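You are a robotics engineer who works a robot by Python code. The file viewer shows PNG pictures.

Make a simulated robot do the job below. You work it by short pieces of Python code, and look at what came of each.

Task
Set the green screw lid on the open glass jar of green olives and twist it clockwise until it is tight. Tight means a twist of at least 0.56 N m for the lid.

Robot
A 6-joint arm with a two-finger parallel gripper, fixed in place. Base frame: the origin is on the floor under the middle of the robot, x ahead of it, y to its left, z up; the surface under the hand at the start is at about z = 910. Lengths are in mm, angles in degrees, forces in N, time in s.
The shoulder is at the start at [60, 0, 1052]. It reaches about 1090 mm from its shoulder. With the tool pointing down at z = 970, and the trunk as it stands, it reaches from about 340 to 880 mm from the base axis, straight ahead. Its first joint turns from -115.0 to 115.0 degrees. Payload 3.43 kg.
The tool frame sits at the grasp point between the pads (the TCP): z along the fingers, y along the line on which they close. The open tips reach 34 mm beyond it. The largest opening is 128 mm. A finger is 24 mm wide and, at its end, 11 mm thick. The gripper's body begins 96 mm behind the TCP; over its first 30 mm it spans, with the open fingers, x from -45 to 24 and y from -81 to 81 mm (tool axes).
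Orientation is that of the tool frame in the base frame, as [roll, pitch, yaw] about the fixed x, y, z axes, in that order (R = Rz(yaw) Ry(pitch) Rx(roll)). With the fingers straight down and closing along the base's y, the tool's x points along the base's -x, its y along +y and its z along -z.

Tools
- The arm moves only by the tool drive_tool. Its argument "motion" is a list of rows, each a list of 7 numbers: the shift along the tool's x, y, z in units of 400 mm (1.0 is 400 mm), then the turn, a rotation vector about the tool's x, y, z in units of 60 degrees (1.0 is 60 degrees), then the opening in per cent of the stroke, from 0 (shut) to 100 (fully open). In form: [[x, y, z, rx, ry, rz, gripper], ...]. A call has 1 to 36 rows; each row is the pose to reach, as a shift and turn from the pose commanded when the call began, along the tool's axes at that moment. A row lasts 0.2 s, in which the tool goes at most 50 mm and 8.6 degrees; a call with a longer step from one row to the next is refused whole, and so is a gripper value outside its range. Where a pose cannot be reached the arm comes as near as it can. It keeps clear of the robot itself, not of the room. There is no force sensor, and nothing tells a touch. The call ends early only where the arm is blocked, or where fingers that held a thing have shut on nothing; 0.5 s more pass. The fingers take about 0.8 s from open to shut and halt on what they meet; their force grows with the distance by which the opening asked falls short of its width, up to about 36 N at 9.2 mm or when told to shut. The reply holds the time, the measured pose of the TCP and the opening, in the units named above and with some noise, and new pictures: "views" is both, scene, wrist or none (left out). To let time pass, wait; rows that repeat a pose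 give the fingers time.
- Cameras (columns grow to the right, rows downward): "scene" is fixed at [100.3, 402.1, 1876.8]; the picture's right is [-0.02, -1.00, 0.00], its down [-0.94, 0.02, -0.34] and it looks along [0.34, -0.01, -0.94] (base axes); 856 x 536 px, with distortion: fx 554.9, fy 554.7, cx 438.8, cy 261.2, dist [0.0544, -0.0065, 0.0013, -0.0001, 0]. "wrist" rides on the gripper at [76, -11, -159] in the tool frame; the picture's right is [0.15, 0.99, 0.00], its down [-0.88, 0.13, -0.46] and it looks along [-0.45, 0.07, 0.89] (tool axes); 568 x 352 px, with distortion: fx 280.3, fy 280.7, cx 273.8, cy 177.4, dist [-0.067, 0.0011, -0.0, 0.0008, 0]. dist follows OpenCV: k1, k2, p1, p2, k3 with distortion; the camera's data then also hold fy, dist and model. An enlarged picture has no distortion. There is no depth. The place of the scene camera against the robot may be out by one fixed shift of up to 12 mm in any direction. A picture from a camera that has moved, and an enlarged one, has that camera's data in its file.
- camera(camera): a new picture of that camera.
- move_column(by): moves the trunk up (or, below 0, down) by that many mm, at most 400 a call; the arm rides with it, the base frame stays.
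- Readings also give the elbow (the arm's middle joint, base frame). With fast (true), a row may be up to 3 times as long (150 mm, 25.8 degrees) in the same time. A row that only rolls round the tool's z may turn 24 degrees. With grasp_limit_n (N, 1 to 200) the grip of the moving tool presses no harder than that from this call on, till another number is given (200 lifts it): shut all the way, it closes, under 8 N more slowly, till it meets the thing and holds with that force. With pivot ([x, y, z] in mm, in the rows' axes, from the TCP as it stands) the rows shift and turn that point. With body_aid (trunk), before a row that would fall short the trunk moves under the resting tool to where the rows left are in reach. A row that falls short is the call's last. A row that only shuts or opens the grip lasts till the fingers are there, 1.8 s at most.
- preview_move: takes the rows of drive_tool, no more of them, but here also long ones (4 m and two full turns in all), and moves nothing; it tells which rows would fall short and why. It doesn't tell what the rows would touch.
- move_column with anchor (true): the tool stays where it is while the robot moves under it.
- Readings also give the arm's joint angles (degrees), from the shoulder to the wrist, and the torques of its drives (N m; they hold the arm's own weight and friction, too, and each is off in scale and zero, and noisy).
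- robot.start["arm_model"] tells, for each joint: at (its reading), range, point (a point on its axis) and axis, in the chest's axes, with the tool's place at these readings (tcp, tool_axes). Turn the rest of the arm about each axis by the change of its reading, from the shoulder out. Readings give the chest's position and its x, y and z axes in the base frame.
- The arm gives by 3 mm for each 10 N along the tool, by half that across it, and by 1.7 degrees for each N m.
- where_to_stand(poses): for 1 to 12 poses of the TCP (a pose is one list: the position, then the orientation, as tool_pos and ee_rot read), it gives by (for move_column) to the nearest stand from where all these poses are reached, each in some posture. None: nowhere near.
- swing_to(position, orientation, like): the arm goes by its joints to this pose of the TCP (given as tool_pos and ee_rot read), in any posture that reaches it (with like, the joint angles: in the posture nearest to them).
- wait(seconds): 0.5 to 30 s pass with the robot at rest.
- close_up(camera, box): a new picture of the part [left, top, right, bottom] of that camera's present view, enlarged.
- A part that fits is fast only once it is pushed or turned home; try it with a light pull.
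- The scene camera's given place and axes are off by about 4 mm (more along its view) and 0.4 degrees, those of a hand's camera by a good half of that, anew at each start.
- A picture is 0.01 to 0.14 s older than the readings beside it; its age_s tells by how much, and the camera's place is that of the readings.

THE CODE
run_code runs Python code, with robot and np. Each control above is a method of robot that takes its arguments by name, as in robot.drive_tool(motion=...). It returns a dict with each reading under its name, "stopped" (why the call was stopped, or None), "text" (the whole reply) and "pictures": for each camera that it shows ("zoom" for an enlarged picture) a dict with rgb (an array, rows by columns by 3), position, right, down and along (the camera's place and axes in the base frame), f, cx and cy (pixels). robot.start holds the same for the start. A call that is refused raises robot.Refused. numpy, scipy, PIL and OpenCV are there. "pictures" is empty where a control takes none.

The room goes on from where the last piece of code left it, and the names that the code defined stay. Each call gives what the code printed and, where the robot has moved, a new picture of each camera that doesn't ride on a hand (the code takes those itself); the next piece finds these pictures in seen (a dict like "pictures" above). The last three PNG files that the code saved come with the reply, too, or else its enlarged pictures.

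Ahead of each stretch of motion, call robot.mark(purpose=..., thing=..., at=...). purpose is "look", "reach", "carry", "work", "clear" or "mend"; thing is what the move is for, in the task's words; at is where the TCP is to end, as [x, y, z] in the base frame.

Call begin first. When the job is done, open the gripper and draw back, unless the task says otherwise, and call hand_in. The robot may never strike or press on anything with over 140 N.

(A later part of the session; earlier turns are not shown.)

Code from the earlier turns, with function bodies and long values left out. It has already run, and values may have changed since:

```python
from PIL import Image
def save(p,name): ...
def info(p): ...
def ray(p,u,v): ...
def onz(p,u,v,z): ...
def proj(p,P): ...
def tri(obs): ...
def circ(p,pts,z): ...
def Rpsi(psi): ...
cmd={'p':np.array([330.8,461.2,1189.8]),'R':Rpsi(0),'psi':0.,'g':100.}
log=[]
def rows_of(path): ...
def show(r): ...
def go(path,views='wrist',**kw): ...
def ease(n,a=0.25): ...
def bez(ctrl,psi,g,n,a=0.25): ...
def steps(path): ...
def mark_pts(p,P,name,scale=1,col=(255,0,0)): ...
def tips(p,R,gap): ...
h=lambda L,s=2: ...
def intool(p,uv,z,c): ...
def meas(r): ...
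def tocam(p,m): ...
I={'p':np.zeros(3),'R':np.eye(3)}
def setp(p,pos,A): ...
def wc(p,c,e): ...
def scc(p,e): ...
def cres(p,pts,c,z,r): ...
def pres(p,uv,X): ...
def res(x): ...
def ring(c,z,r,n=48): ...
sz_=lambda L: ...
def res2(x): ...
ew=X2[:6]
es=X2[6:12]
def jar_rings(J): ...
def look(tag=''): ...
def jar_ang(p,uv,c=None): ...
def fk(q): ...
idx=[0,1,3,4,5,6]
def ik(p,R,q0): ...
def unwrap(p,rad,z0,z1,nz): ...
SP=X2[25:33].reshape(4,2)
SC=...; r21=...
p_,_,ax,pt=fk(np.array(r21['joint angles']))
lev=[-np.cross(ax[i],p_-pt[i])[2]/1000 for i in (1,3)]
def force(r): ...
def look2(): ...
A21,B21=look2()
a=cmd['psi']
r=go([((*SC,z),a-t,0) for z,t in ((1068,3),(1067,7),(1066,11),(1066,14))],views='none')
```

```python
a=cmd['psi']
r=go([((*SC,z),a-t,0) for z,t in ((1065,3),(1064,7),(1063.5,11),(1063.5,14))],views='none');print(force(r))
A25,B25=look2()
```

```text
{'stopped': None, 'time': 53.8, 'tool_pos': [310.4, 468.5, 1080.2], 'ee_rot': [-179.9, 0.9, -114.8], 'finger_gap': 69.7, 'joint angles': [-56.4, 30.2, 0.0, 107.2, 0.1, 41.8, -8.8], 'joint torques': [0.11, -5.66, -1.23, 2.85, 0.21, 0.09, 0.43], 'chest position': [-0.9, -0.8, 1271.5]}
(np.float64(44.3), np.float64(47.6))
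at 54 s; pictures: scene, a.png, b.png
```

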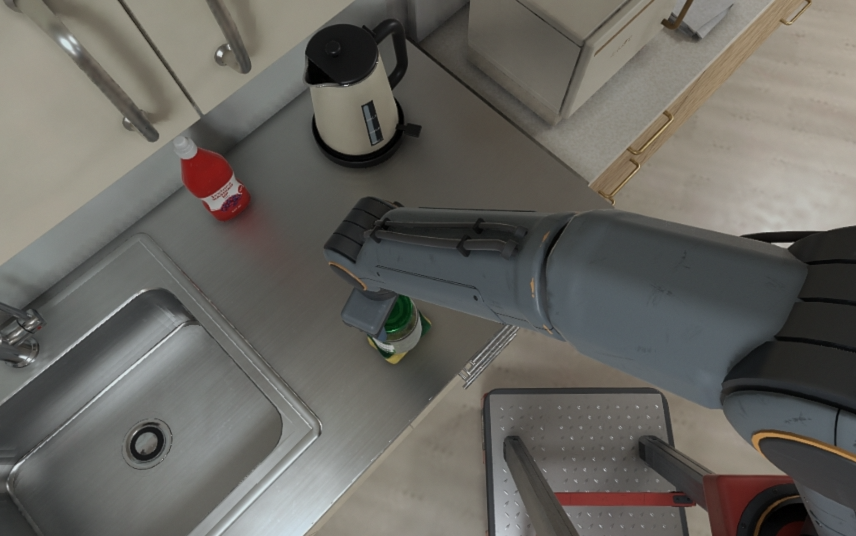

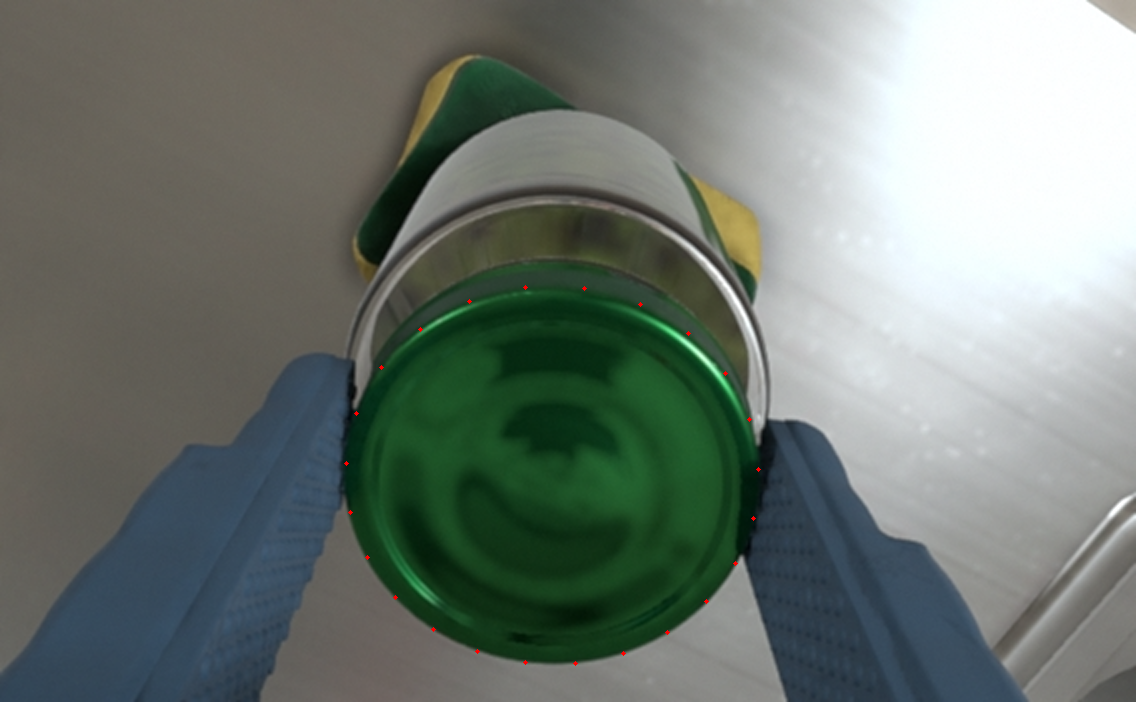

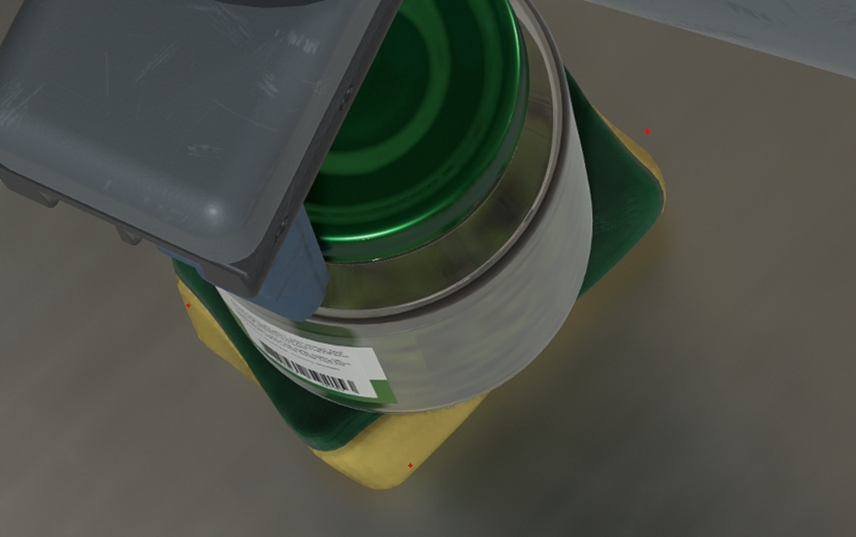

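```python
N=np.array([371.,331.])
robot.mark(purpose='carry',thing='glass jar of green olives',at=[371,331,1067])
a=cmd['psi']
p1=[((*SC,z),a+t,0) for z,t in ((1066,4),(1071,11),(1079,18),(1090,23),(1102,24))]
keep=dict(cmd);cmd.update(p=np.array([*SC,1102.]),psi=a+24)
p2=bez([(*SC,1116),(*N,1125),(*N,1075)],48,0,9,a=0.25);cmd.update(keep)
path=p1+p2;print(steps(path));pv=robot.preview_move(motion=rows_of(path));print(pv['text'])
if 'every row is in reach' in pv['text']:
    r=go(path);r26=r
    def look3():
        a=robot.close_up(camera='wrist',box=[165,65,385,215])['pictures']['zoom']
        b=robot.close_up(camera='scene',box=[360,270,540,385])['pictures']['zoom']
        mark_pts(wc(a,I,ew),np.r_[ring((-.4,0),21,34.8,24),ring((-.4,0),151,42.25,24)],'a.png',2); mark_pts(scc(b,es),np.c_[SP,np.full(4,939)],'b.png',1)
        return a,b
    Image.fromarray(r['pictures']['wrist']['rgb']).resize((1136,704),Image.LANCZOS).save('c.png')
    A26,B26=look3()
```

```text
(np.float64(32.707830329668276), np.float64(7.0))
every row is in reach
{'stopped': None, 'time': 57.0, 'tool_pos': [371.1, 331.2, 1072.7], 'ee_rot': [179.8, 0.2, -132.3], 'finger_gap': 69.7, 'joint angles': [-41.6, 24.6, 0.0, 118.5, 0.4, 36.8, -6.5], 'joint torques': [-1.35, -27.3, -1.4, -11.04, -0.16, 0.08, -0.02], 'chest position': [-0.2, 0.5, 1270.1]}
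at 57 s; pictures: scene, c.png, a.png, b.png
```

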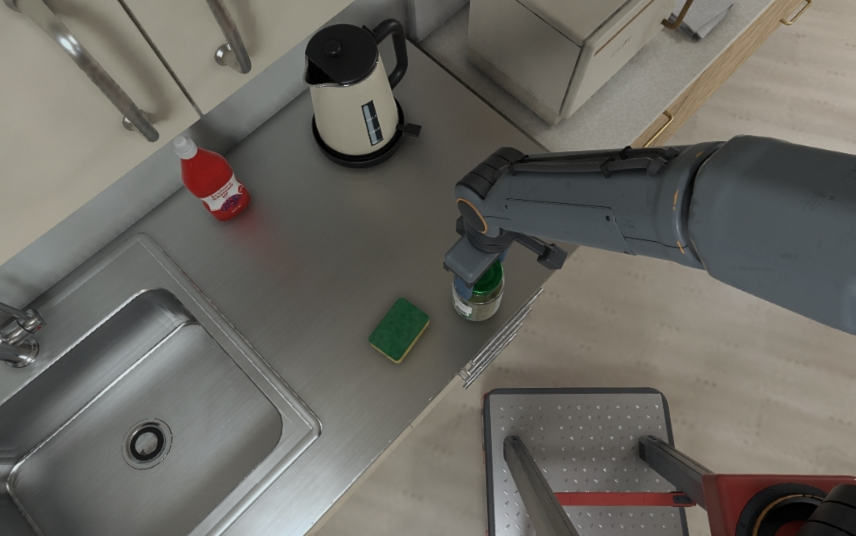

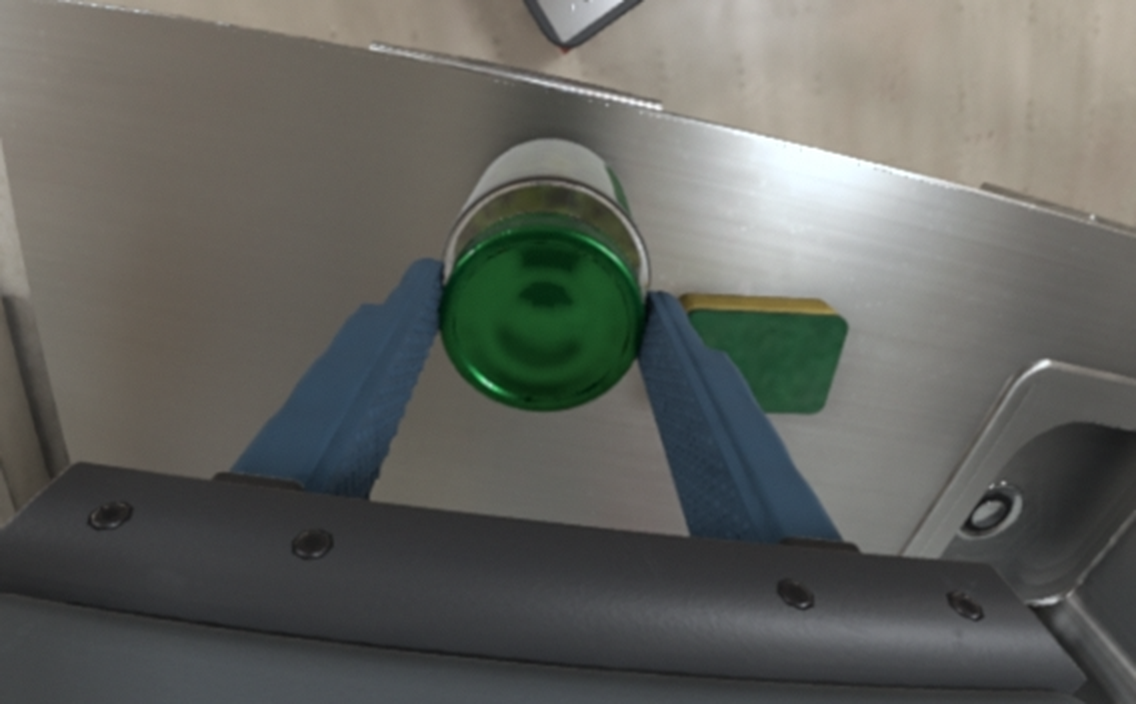

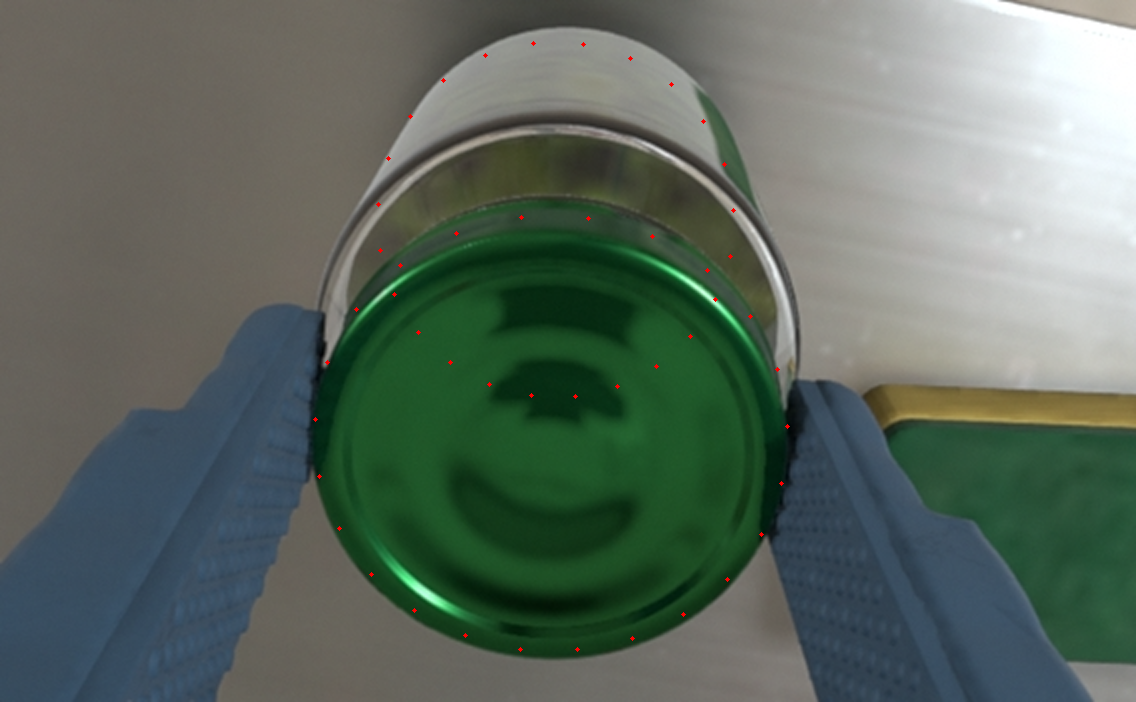

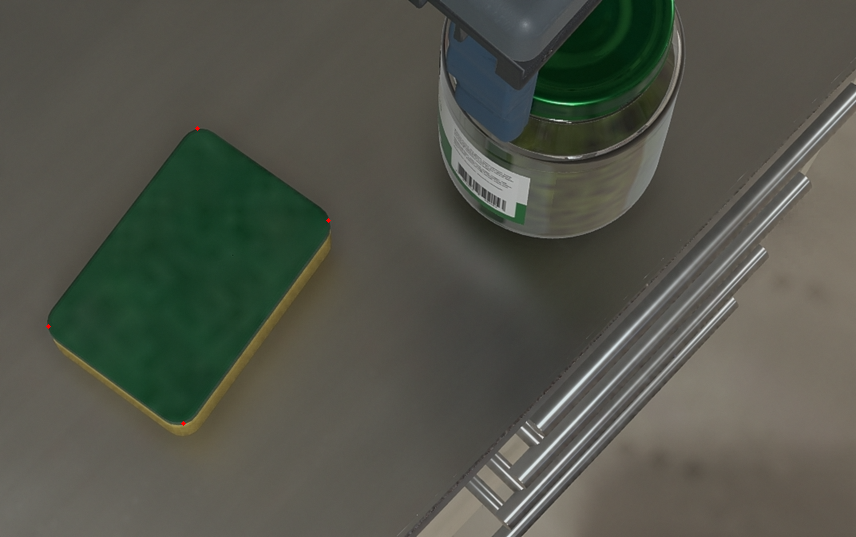

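```python
w=wc(r26['pictures']['wrist'],cmd,ew);e1=onz(w,100,13,910);e2=onz(w,450,83,910);d=(e2-e1)[:2];d/=np.linalg.norm(d)
N2=np.array([366.2,330.]);print('edge distance',abs(d[0]*(N2-e1[:2])[1]-d[1]*(N2-e1[:2])[0]))
a=cmd['psi']
r=go([((371,331,1071),a,0),((371,331,1067.5),a,0),((368.6,330.5,1066),a,0),((*N2,1065),a,0),((*N2,1065),a,66)],views='none')
robot.mark(purpose='reach',thing='green screw lid',at=[366,330,1081])
r=go([((*N2,z),a,g) for z,g in [(1070,66),(1080,66),(1089,66),(1093,66),(1093,52),(1092,39),(1089,39)]],views='none');r27=r
A27,B27=look3()
mark_pts(wc(A27,I,ew),np.r_[ring((0,0),42,34.8,24),ring((0,0),172,42.25,24)],'a.png',2)
```

```text
edge distance 63.94924606412057
{'stopped': None, 'time': 58.5, 'tool_pos': [365.0, 329.6, 1063.4], 'ee_rot': [179.7, 0.3, -132.0], 'finger_gap': 84.5, 'joint angles': [-42.0, 25.0, 0.0, 119.7, 0.3, 35.0, -6.3], 'joint torques': [-0.69, -22.13, -1.21, -8.4, -0.04, 0.0, 0.01], 'chest position': [-0.4, 0.2, 1270.1]}
{'stopped': None, 'time': 61.1, 'tool_pos': [366.7, 328.1, 1087.4], 'ee_rot': [179.7, 0.1, -132.1], 'finger_gap': 49.7, 'joint angles': [-41.8, 22.5, 0.0, 119.3, 0.5, 37.9, -6.6], 'joint torques': [-0.94, -21.9, -1.33, -8.49, -0.09, -0.1, -0.01], 'chest position': [-0.4, 0.2, 1270.1]}
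at 61 s; pictures: scene, b.png, a.png
```

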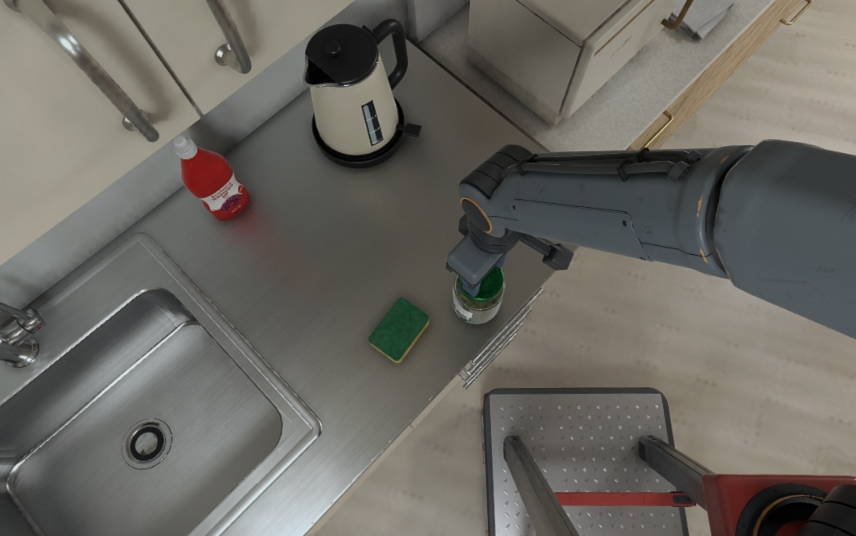

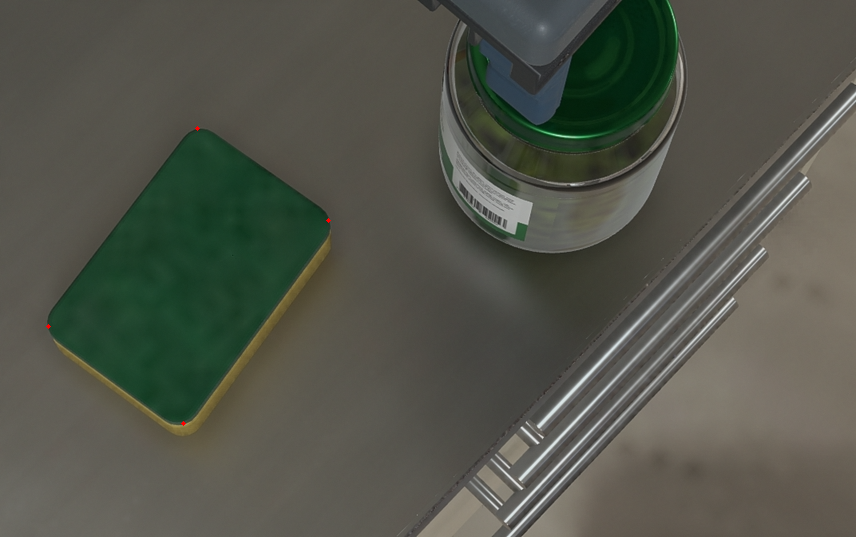

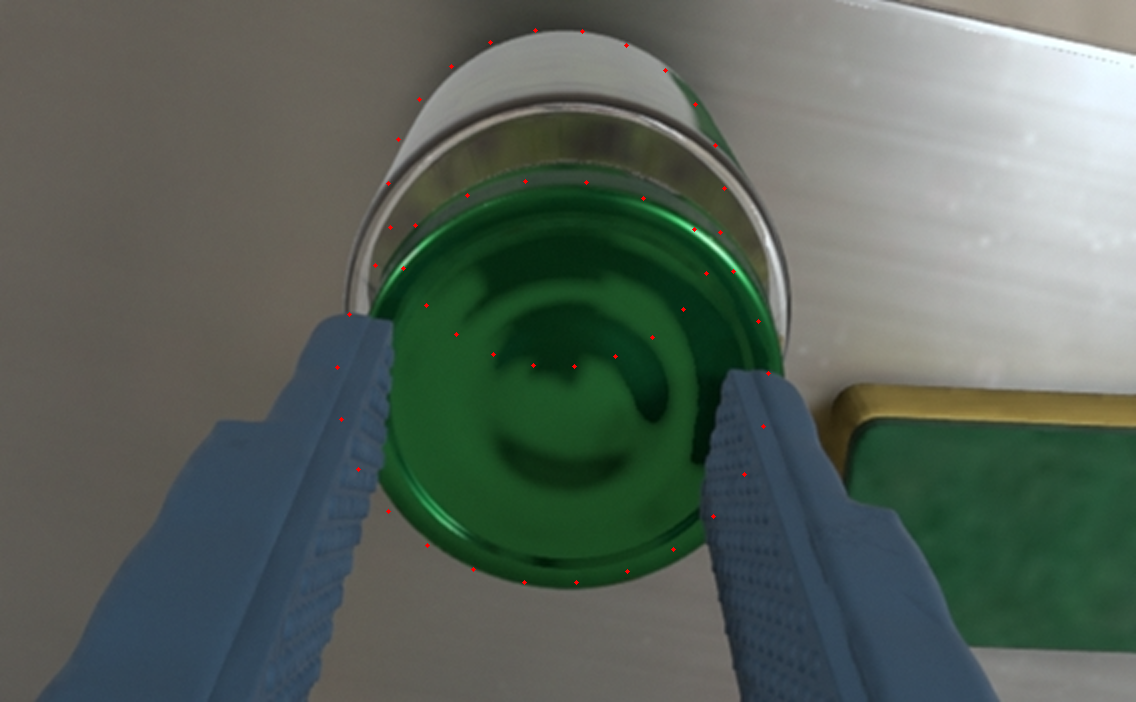

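```python
p_,_,ax,pt=fk(np.array(r27['joint angles']));lev=[-np.cross(ax[i],p_-pt[i])[2]/1000 for i in (1,3)];print(lev)
def force(r):
    t=r['joint torques'];return round((t[1]+22.0)/lev[0],1),round((t[3]+8.45)/lev[1],1)
LBOX=[440,275,520,327]
L27=robot.close_up(camera='scene',box=LBOX)['pictures']['zoom']
robot.mark(purpose='work',thing='green screw lid',at=[364.7,332.2,1080])
N3=np.array([364.7,332.2]);a=cmd['psi']
r=go([((*N3,z),a-t,39) for z,t in [(1085,0),(1081,0),(1074,0),(1066,0),(1059,0),(1055.5,0),(1055.5,1.5),(1055.5,4.5),(1055.5,7.5),(1055.5,10)]],views='none');print(force(r));r28=r
A28,B28=look3()
L28=robot.close_up(camera='scene',box=LBOX)['pictures']['zoom']
Image.fromarray(np.r_[L27['rgb'],L28['rgb']]).save('b.png')
```

```text
[np.float64(0.49194431160984764), np.float64(0.2932600841349222)]
{'stopped': None, 'time': 63.4, 'tool_pos': [364.6, 334.9, 1081.1], 'ee_rot': [180.0, 0.2, -140.8], 'finger_gap': 49.7, 'joint angles': [-42.5, 23.9, 0.0, 118.6, 0.0, 37.4, 3.3], 'joint torques': [1.35, 10.04, -1.37, 7.67, 0.07, -1.84, 0.59], 'chest position': [-2.3, -1.8, 1270.8]}
(np.float64(65.1), np.float64(55.0))
at 63 s; pictures: scene, a.png, b.png
```

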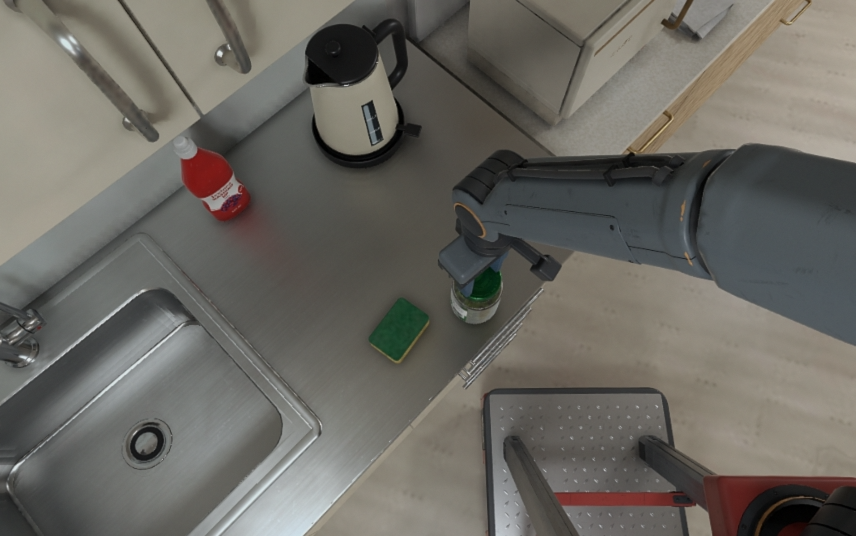

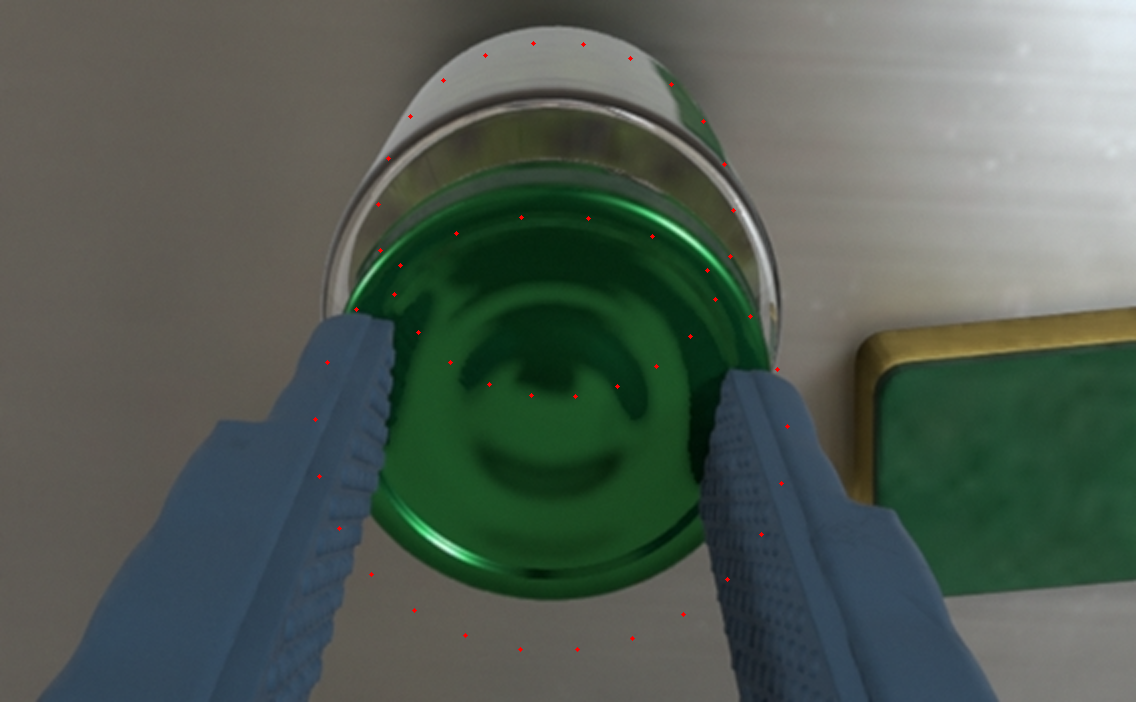

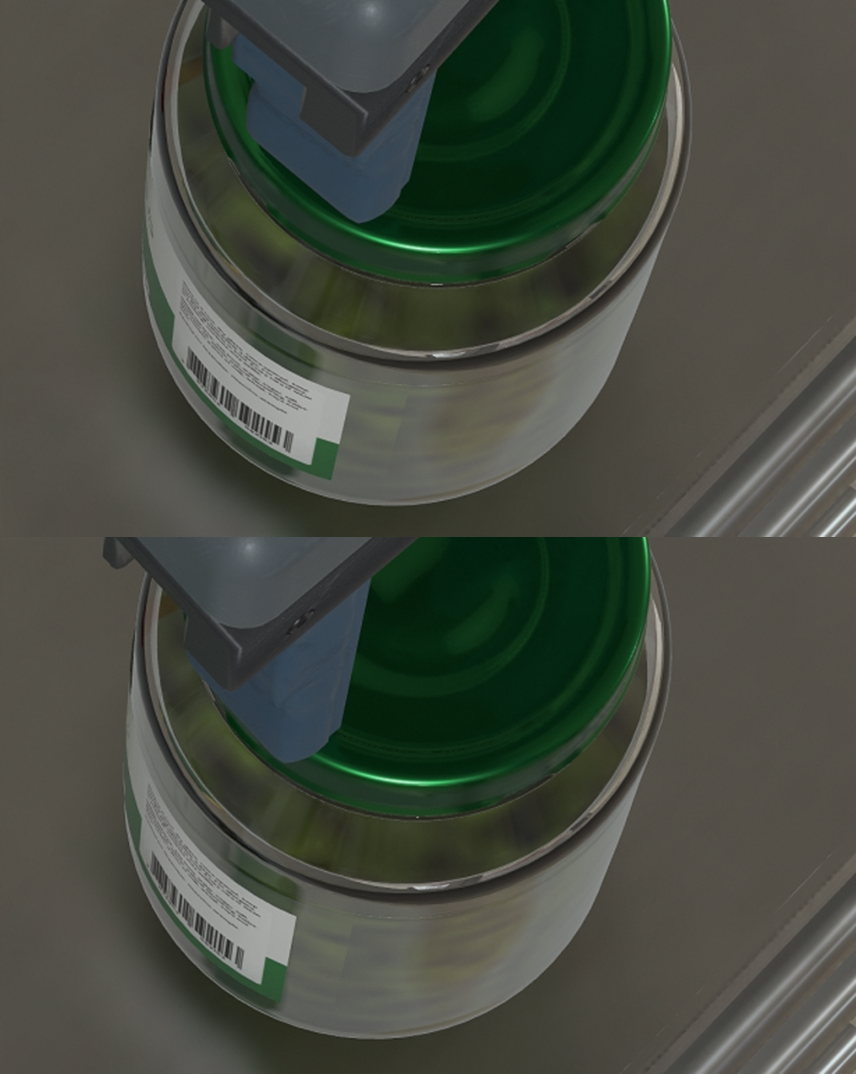

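```python
def wrench(q,t,t0):
    p,R,ax,pt=fk(np.array(q));tip=p+R[:,2]*34
    Jt=np.array([np.r_[np.cross(ax[i],(tip-pt[i])/1000),ax[i]] for i in idx])
    w=np.linalg.solve(Jt,(np.array(t)-np.array(t0))[idx])
    er=np.r_[tip[:2],0];er/=np.linalg.norm(er);et=np.cross([0,0,1],er);B=np.array([er,et,[0,0,1]])
    F=B@w[:3];M=B@w[3:];Mb=M+np.cross([0,0,.138],F);Nn=-F[2]+8
    return 'F',F,'M',M,'base cop',np.array([Mb[1],-Mb[0]])/Nn*1000
t0=[-1.0,-24.1,-1.3,-11.8,-.1,-.08,.015]
print('13',wrench([-74.0, 20.2, 0.0, 89.4, 0.1, 69.9, -5.4],[-1.07, 15.83, -1.28, 13.96, 0.14, -1.76, 0.01],t0))
print('15',wrench([-74.0, 20.3, 0.0, 89.3, 0.0, 69.8, 0.0],[-0.74, 11.56, -1.38, 12.31, 0.25, -0.45, 0.58],t0))
print('16',wrench([-74.1, 20.4, 0.0, 89.1, -0.1, 70.0, 5.0],[-0.82, 12.31, -1.2, 11.93, 0.33, -1.34, 0.67],t0))
print('18',wrench([-68.8, 35.9, 0.0, 97.2, 0.1, 46.4, -1.2],[1.03, 10.2, -1.37, 10.27, -0.25, -1.28, 0.65],[-1.0,-28.8,-1.3,-9.8,-.1,-.05,.015]))
t27=[-1.0,-22.0,-1.3,-8.45,-.1,-.05,.015]
print('28',wrench(r28['joint angles'],r28['joint torques'],t27))
for r_,c in ((r27,log[-2][0]),(r28,cmd)):
    print(ik(c['p']-np.array([0,0,1272.]),c['R'],r_['joint angles'])-np.array(r_['joint angles']))
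z=robot.close_up(camera='scene',box=[0,250,400,536])['pictures']['zoom'];zsink=z
Image.fromarray(z['rgb']).resize((1712,1074),Image.LANCZOS).save('a.png')
```

```text
13 ('F', array([  4.38,   0.11, -68.12]), 'M', array([ 0.25, -0.6 ,  0.01]), 'base cop', array([ 0.02, -3.08]))
15 ('F', array([  1.25,   0.51, -60.11]), 'M', array([ 0.02, -0.19, -0.56]), 'base cop', array([-0.31,  0.76]))
16 ('F', array([  3.29,   0.8 , -61.84]), 'M', array([-0.03, -0.48, -0.65]), 'base cop', array([-0.36,  2.07]))
18 ('F', array([  2.15,  -2.26, -65.29]), 'M', array([-0.15, -0.78, -0.64]), 'base cop', array([-6.6 , -2.23]))
28 ('F', array([  5.11,  -3.57, -67.61]), 'M', array([ 0.54, -0.37, -0.57]), 'base cop', array([  4.46, -13.69]))
[-0.25  0.21  0.   -0.4  -0.5   0.49  0.64]
[ 0.15  2.41  0.    0.82  0.   -3.13  1.05]
at 63 s; pictures: a.png
```

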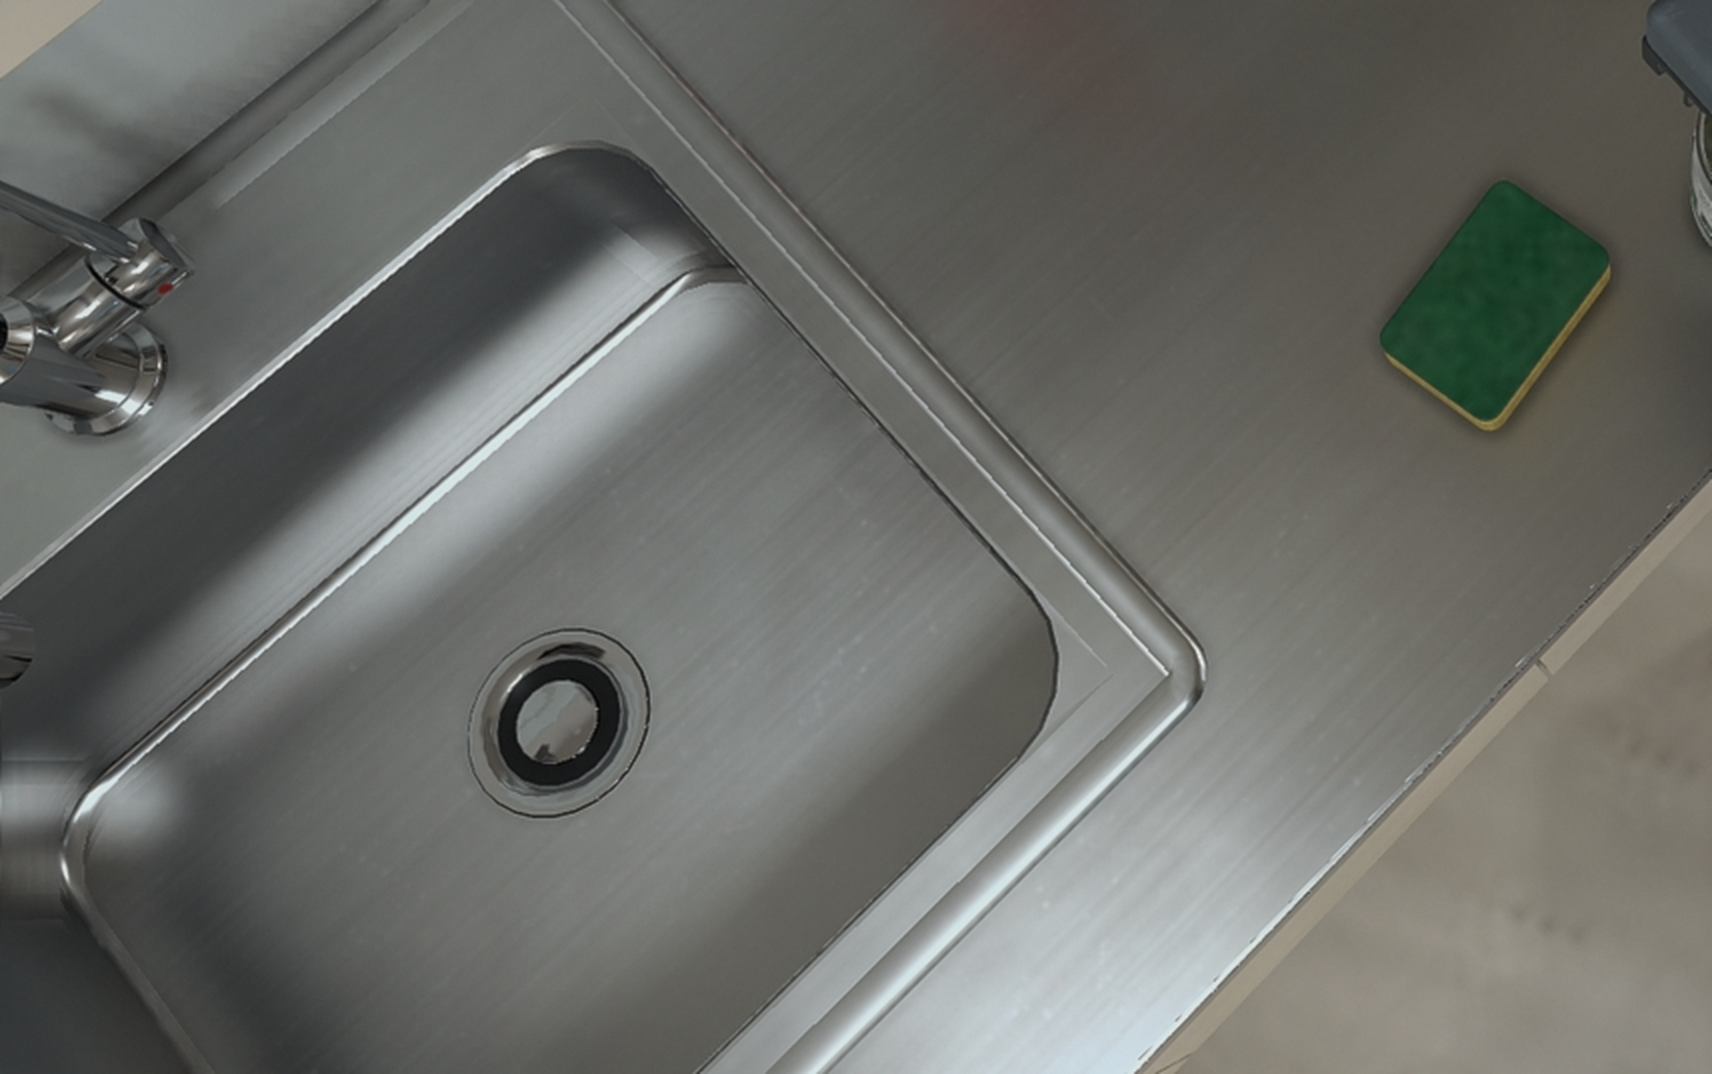

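```python
p0=cmd['p'].copy();a=cmd['psi']
path=[(p0+np.array([-2.8,.85,-3])*s,a-t,39) for s,t in [(.7,.5),(1,2),(1,4.5),(1,7),(1,9)]]
rows=rows_of(path)
for i,row in enumerate(rows): row[3]=0.4/60*min(1,(i+1)/2)
r=robot.drive_tool(motion=rows,views='none');show(r);print(wrench(r['joint angles'],r['joint torques'],t27));r29=r
if not r['stopped']: cmd.update(p=path[-1][0],psi=path[-1][1],R=Rpsi(path[-1][1]))
A29,B29=look3()
L29=robot.close_up(camera='scene',box=LBOX)['pictures']['zoom']
Image.fromarray(np.r_[L28['rgb'],L29['rgb']]).save('b.png')
```

```text
{'stopped': 'stopped in row 2: the arm was blocked; the commanded pose is now the measured one', 'time': 64.2, 'tool_pos': [365.8, 335.7, 1080.8], 'ee_rot': [180.0, 0.4, -141.2], 'finger_gap': 49.5, 'joint angles': [-42.6, 23.6, 0.0, 118.7, -0.1, 37.3, 3.8], 'joint torques': [-1.71, -18.95, -1.37, -6.57, 0.16, -0.44, 0.17], 'chest position': [-1.3, 0.8, 1270.2]}
('F', array([-0.76,  1.74, -7.04]), 'M', array([-0.27, -0.62, -0.16]), 'base cop', array([-48.2 ,  34.07]))
at 64 s; pictures: scene, a.png, b.png
```

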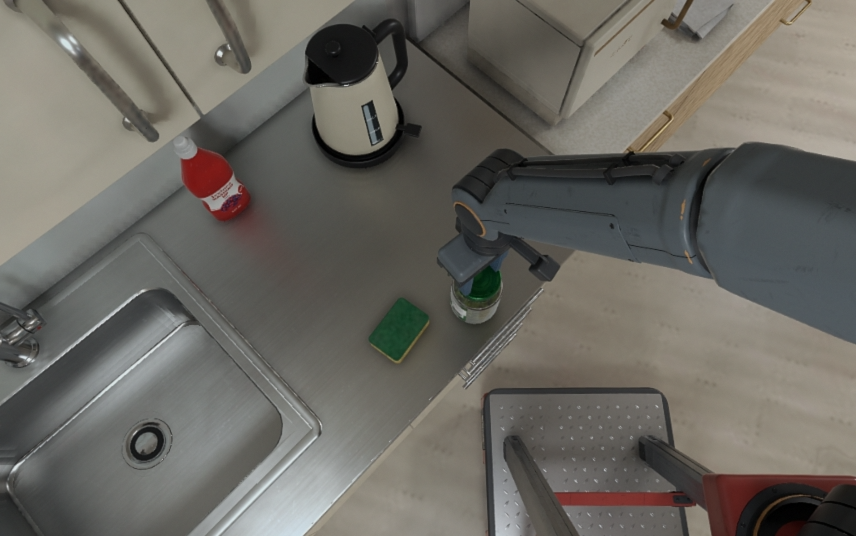

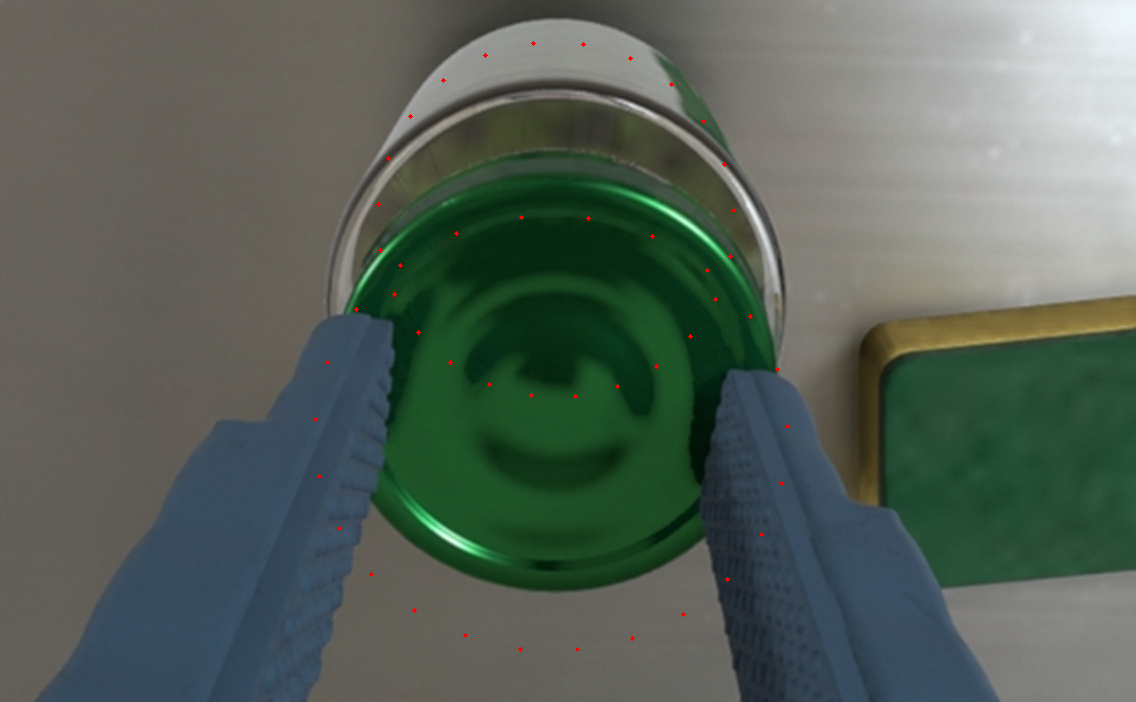

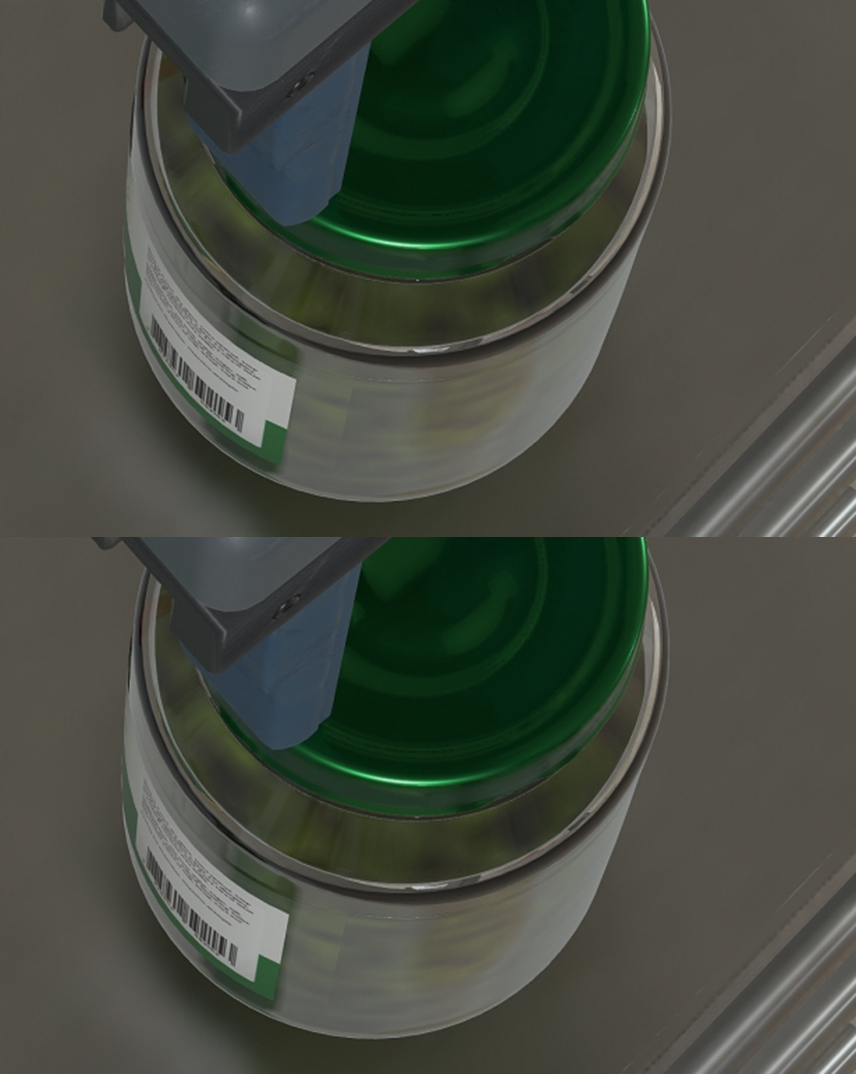

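```python
cmd.update(p=np.array(r['tool_pos']),psi=38.8,R=Rpsi(38.8),g=39)
p0=cmd['p'].copy();a=cmd['psi']
path=[(p0-np.array([1.0,.6,23])*s,a-t,39) for s,t in [(.25,0),(.55,0),(.8,0),(.95,0),(1,1),(1,5),(1,9)]]
rows=rows_of(path)
for i,row in enumerate(rows): row[4]=0.4/60*min(1,(i+1)/4)
r=robot.drive_tool(motion=rows,views='none');show(r);print(wrench(r['joint angles'],r['joint torques'],t27));r30=r
if not r['stopped']: cmd.update(p=path[-1][0],psi=path[-1][1],R=Rpsi(path[-1][1]))
A30,B30=look3()
L30=robot.close_up(camera='scene',box=LBOX)['pictures']['zoom']
Image.fromarray(np.r_[L29['rgb'],L30['rgb']]).save('b.png')
```

```text
{'stopped': None, 'time': 66.0, 'tool_pos': [366.6, 337.6, 1079.4], 'ee_rot': [179.9, 0.3, -149.5], 'finger_gap': 49.5, 'joint angles': [-42.6, 24.1, 0.0, 118.1, 0.0, 37.5, 12.0], 'joint torques': [-1.17, 7.85, -1.43, 7.66, 0.46, -1.14, 0.63], 'chest position': [-1.1, -1.4, 1270.4]}
('F', array([  2.27,   1.58, -61.76]), 'M', array([-0.33, -0.53, -0.62]), 'base cop', array([-3.18,  7.89]))
at 66 s; pictures: scene, a.png, b.png
```

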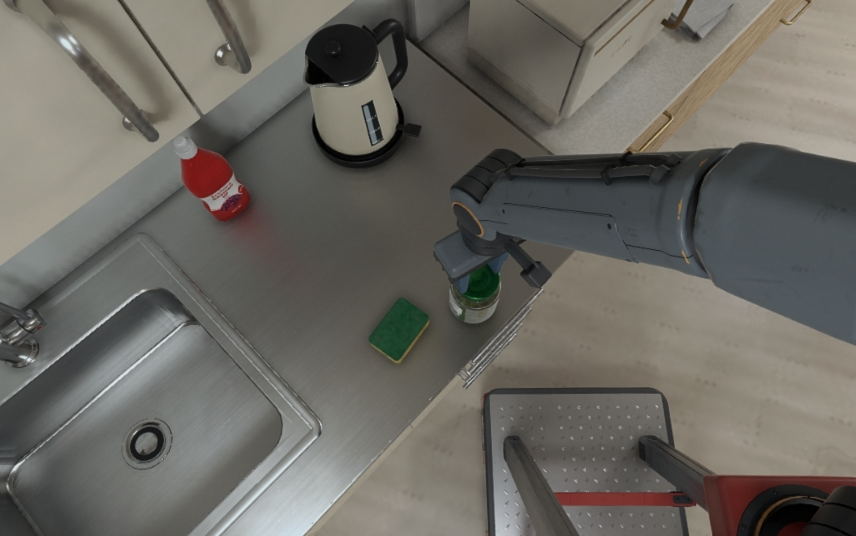

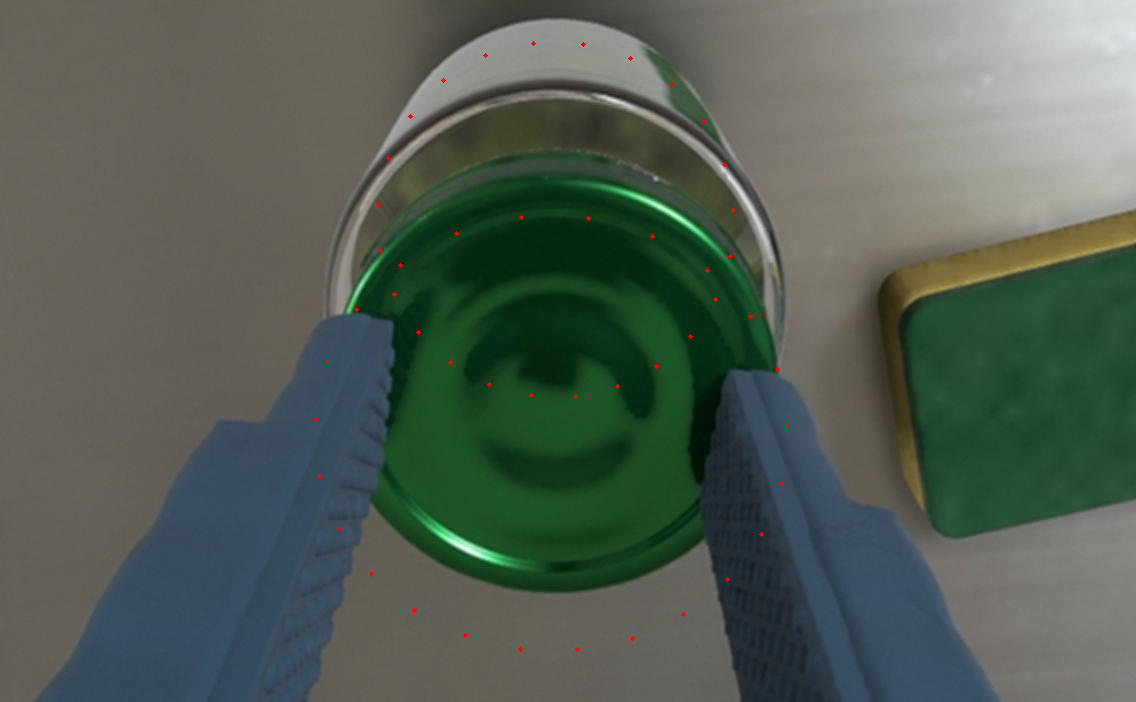

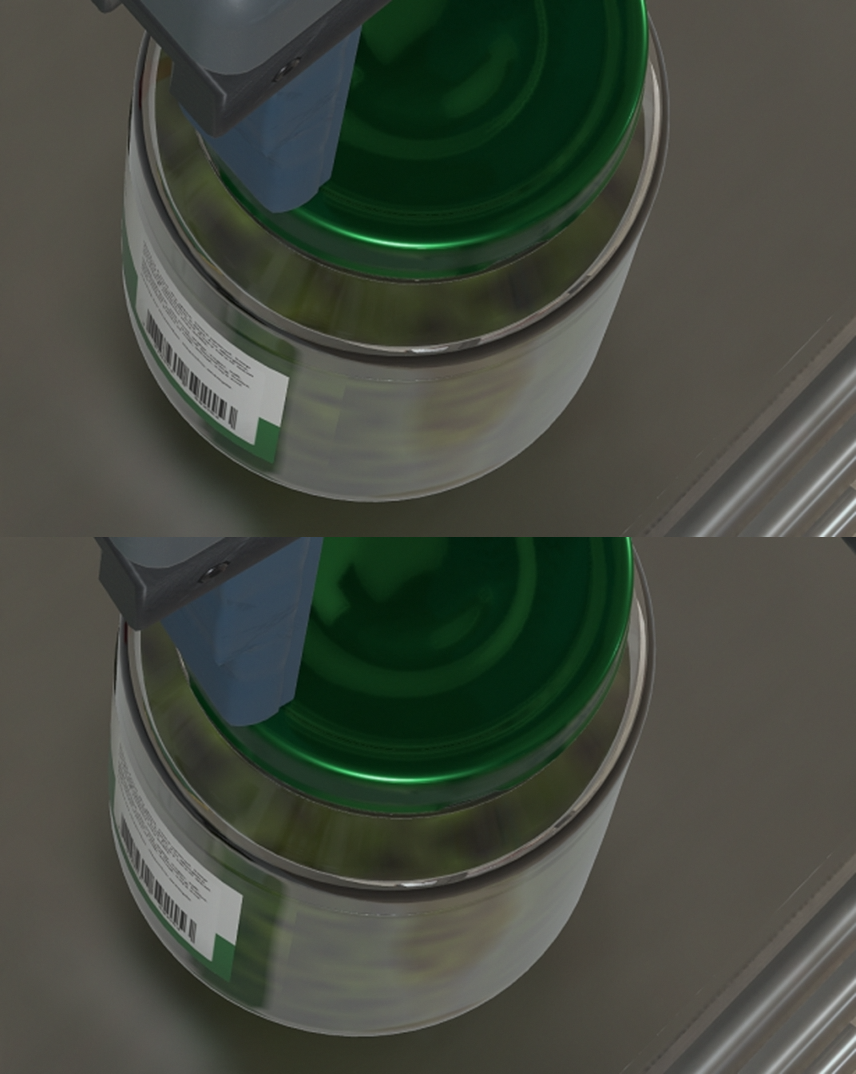

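```python
print(jar_ang(L30,(243,356),np.array([365.,336.])),jar_ang(L29,(289,377),np.array([364.7,334.])))
G2=np.array([364.6,337.0]);a=cmd['psi']
robot.mark(purpose='reach',thing='glass jar of green olives',at=[364.6,337,1068])
xy=cmd['p'][:2].copy()
r=go([((*(xy+(G2-xy)*s),z),a+t,g) for s,z,t,g in [(0,1065,.5,39),(0,1075,.8,39),(0,1085,.9,39),(.3,1091,.9,39),(.6,1093,.9,52),(1,1093,.9,67),(1,1092,.9,67),(1,1091,.9,67),(1,1088,.9,67),(1,1080,.9,67),(1,1072,.9,67),(1,1068,.9,67)]],views='none');r31=r
A31,B31=look3()
```

```text
(np.float64(146.6), np.float64(985.5)) (np.float64(154.7), np.float64(984.5))
{'stopped': None, 'time': 68.8, 'tool_pos': [364.7, 337.3, 1068.0], 'ee_rot': [179.8, 0.2, -149.5], 'finger_gap': 85.9, 'joint angles': [-42.6, 25.1, 0.0, 118.6, 0.4, 36.2, 12.0], 'joint torques': [-1.05, -22.53, -1.27, -8.03, -0.12, -0.13, 0.02], 'chest position': [0.4, -0.9, 1270.4]}
at 69 s; pictures: scene, a.png, b.png
```

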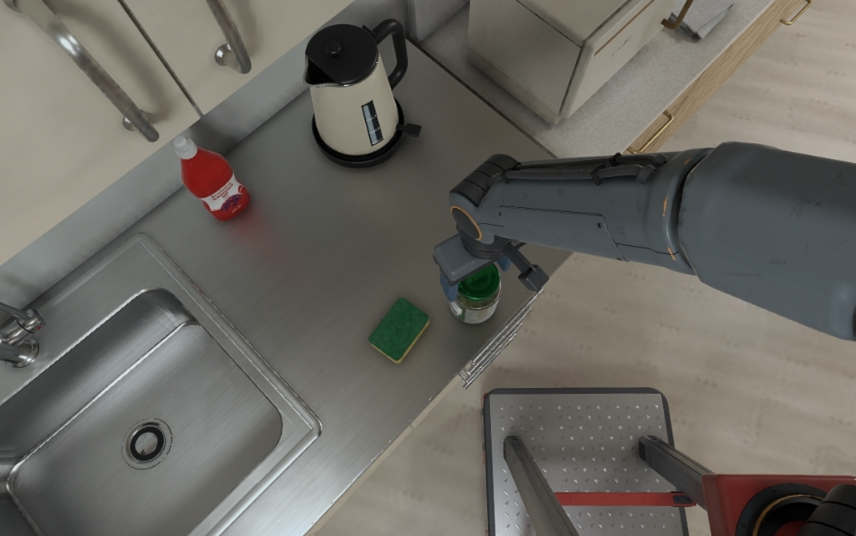

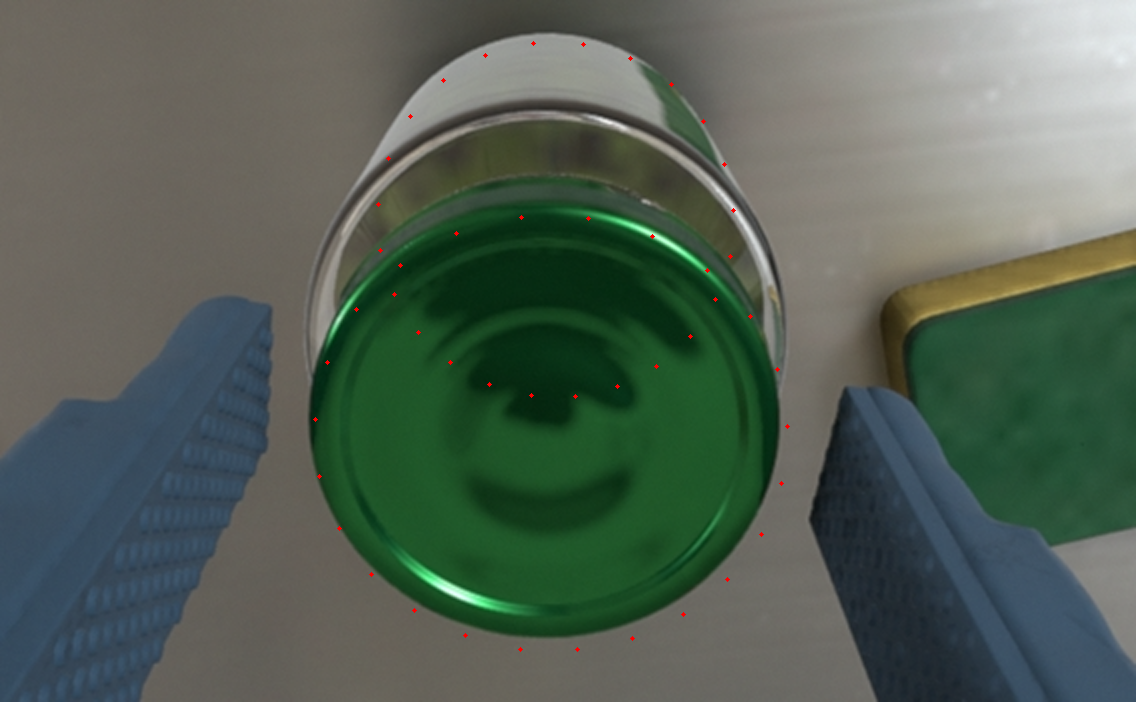

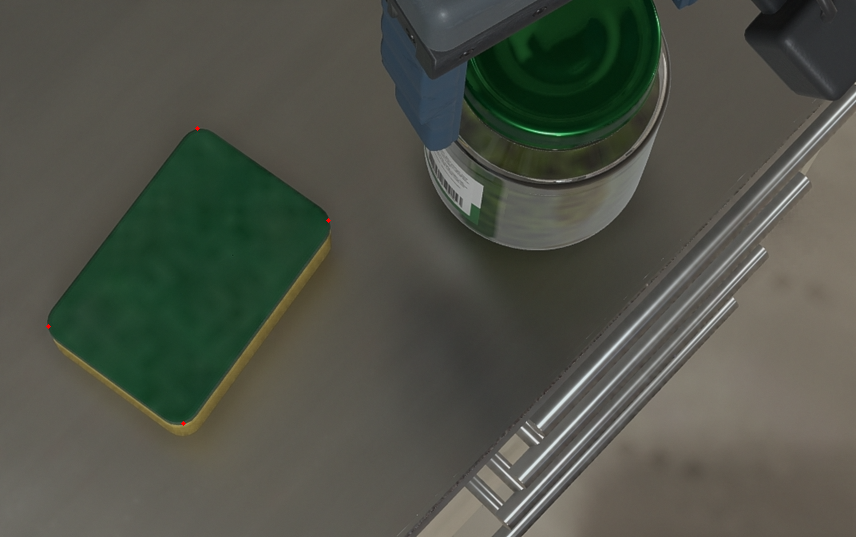

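```python
a=cmd['psi'];G=np.array([364.0,335.2,1067.5])
r=go([(G,a,62),(G,a,0)],views='none')
if not r['stopped'] and 68<r['finger_gap']<72:
    robot.mark(purpose='carry',thing='glass jar of green olives',at=[222.5,570,1068])
    H=np.array([222.5,570.])
    path=bez([(*G[:2],1148),(*H,1148),(*H,1072)],a+63,0,14,a=0.3)
    path+=[((*H,1068),a+63,0),((*H,1065.5),a+63,0)]
    print(steps(path));pv=robot.preview_move(motion=rows_of(path));print(pv['text'])
    if 'every row is in reach' in pv['text']:
        r=go(path,views='none');r32=r
        A32,B32=look()
```

```text
{'stopped': None, 'time': 70.0, 'tool_pos': [363.2, 335.2, 1067.5], 'ee_rot': [179.8, 0.2, -149.5], 'finger_gap': 69.7, 'joint angles': [-42.6, 25.0, 0.0, 119.0, 0.3, 35.9, 11.9], 'joint torques': [-1.03, -22.63, -1.47, -8.43, 0.0, -0.09, -0.02], 'chest position': [0.4, -0.9, 1270.4]}
(np.float64(41.47693468462741), np.float64(6.428571428571445))
every row is in reach
{'stopped': None, 'time': 73.5, 'tool_pos': [222.2, 571.8, 1067.2], 'ee_rot': [179.9, 0.1, -86.6], 'finger_gap': 69.7, 'joint angles': [-68.6, 36.8, 0.0, 97.5, 0.2, 45.7, -24.8], 'joint torques': [-0.1, -29.17, -1.35, -11.21, -0.33, -0.52, 0.07], 'chest position': [0.2, -0.8, 1270.5]}
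at 74 s; pictures: scene, a.png, b.png
```

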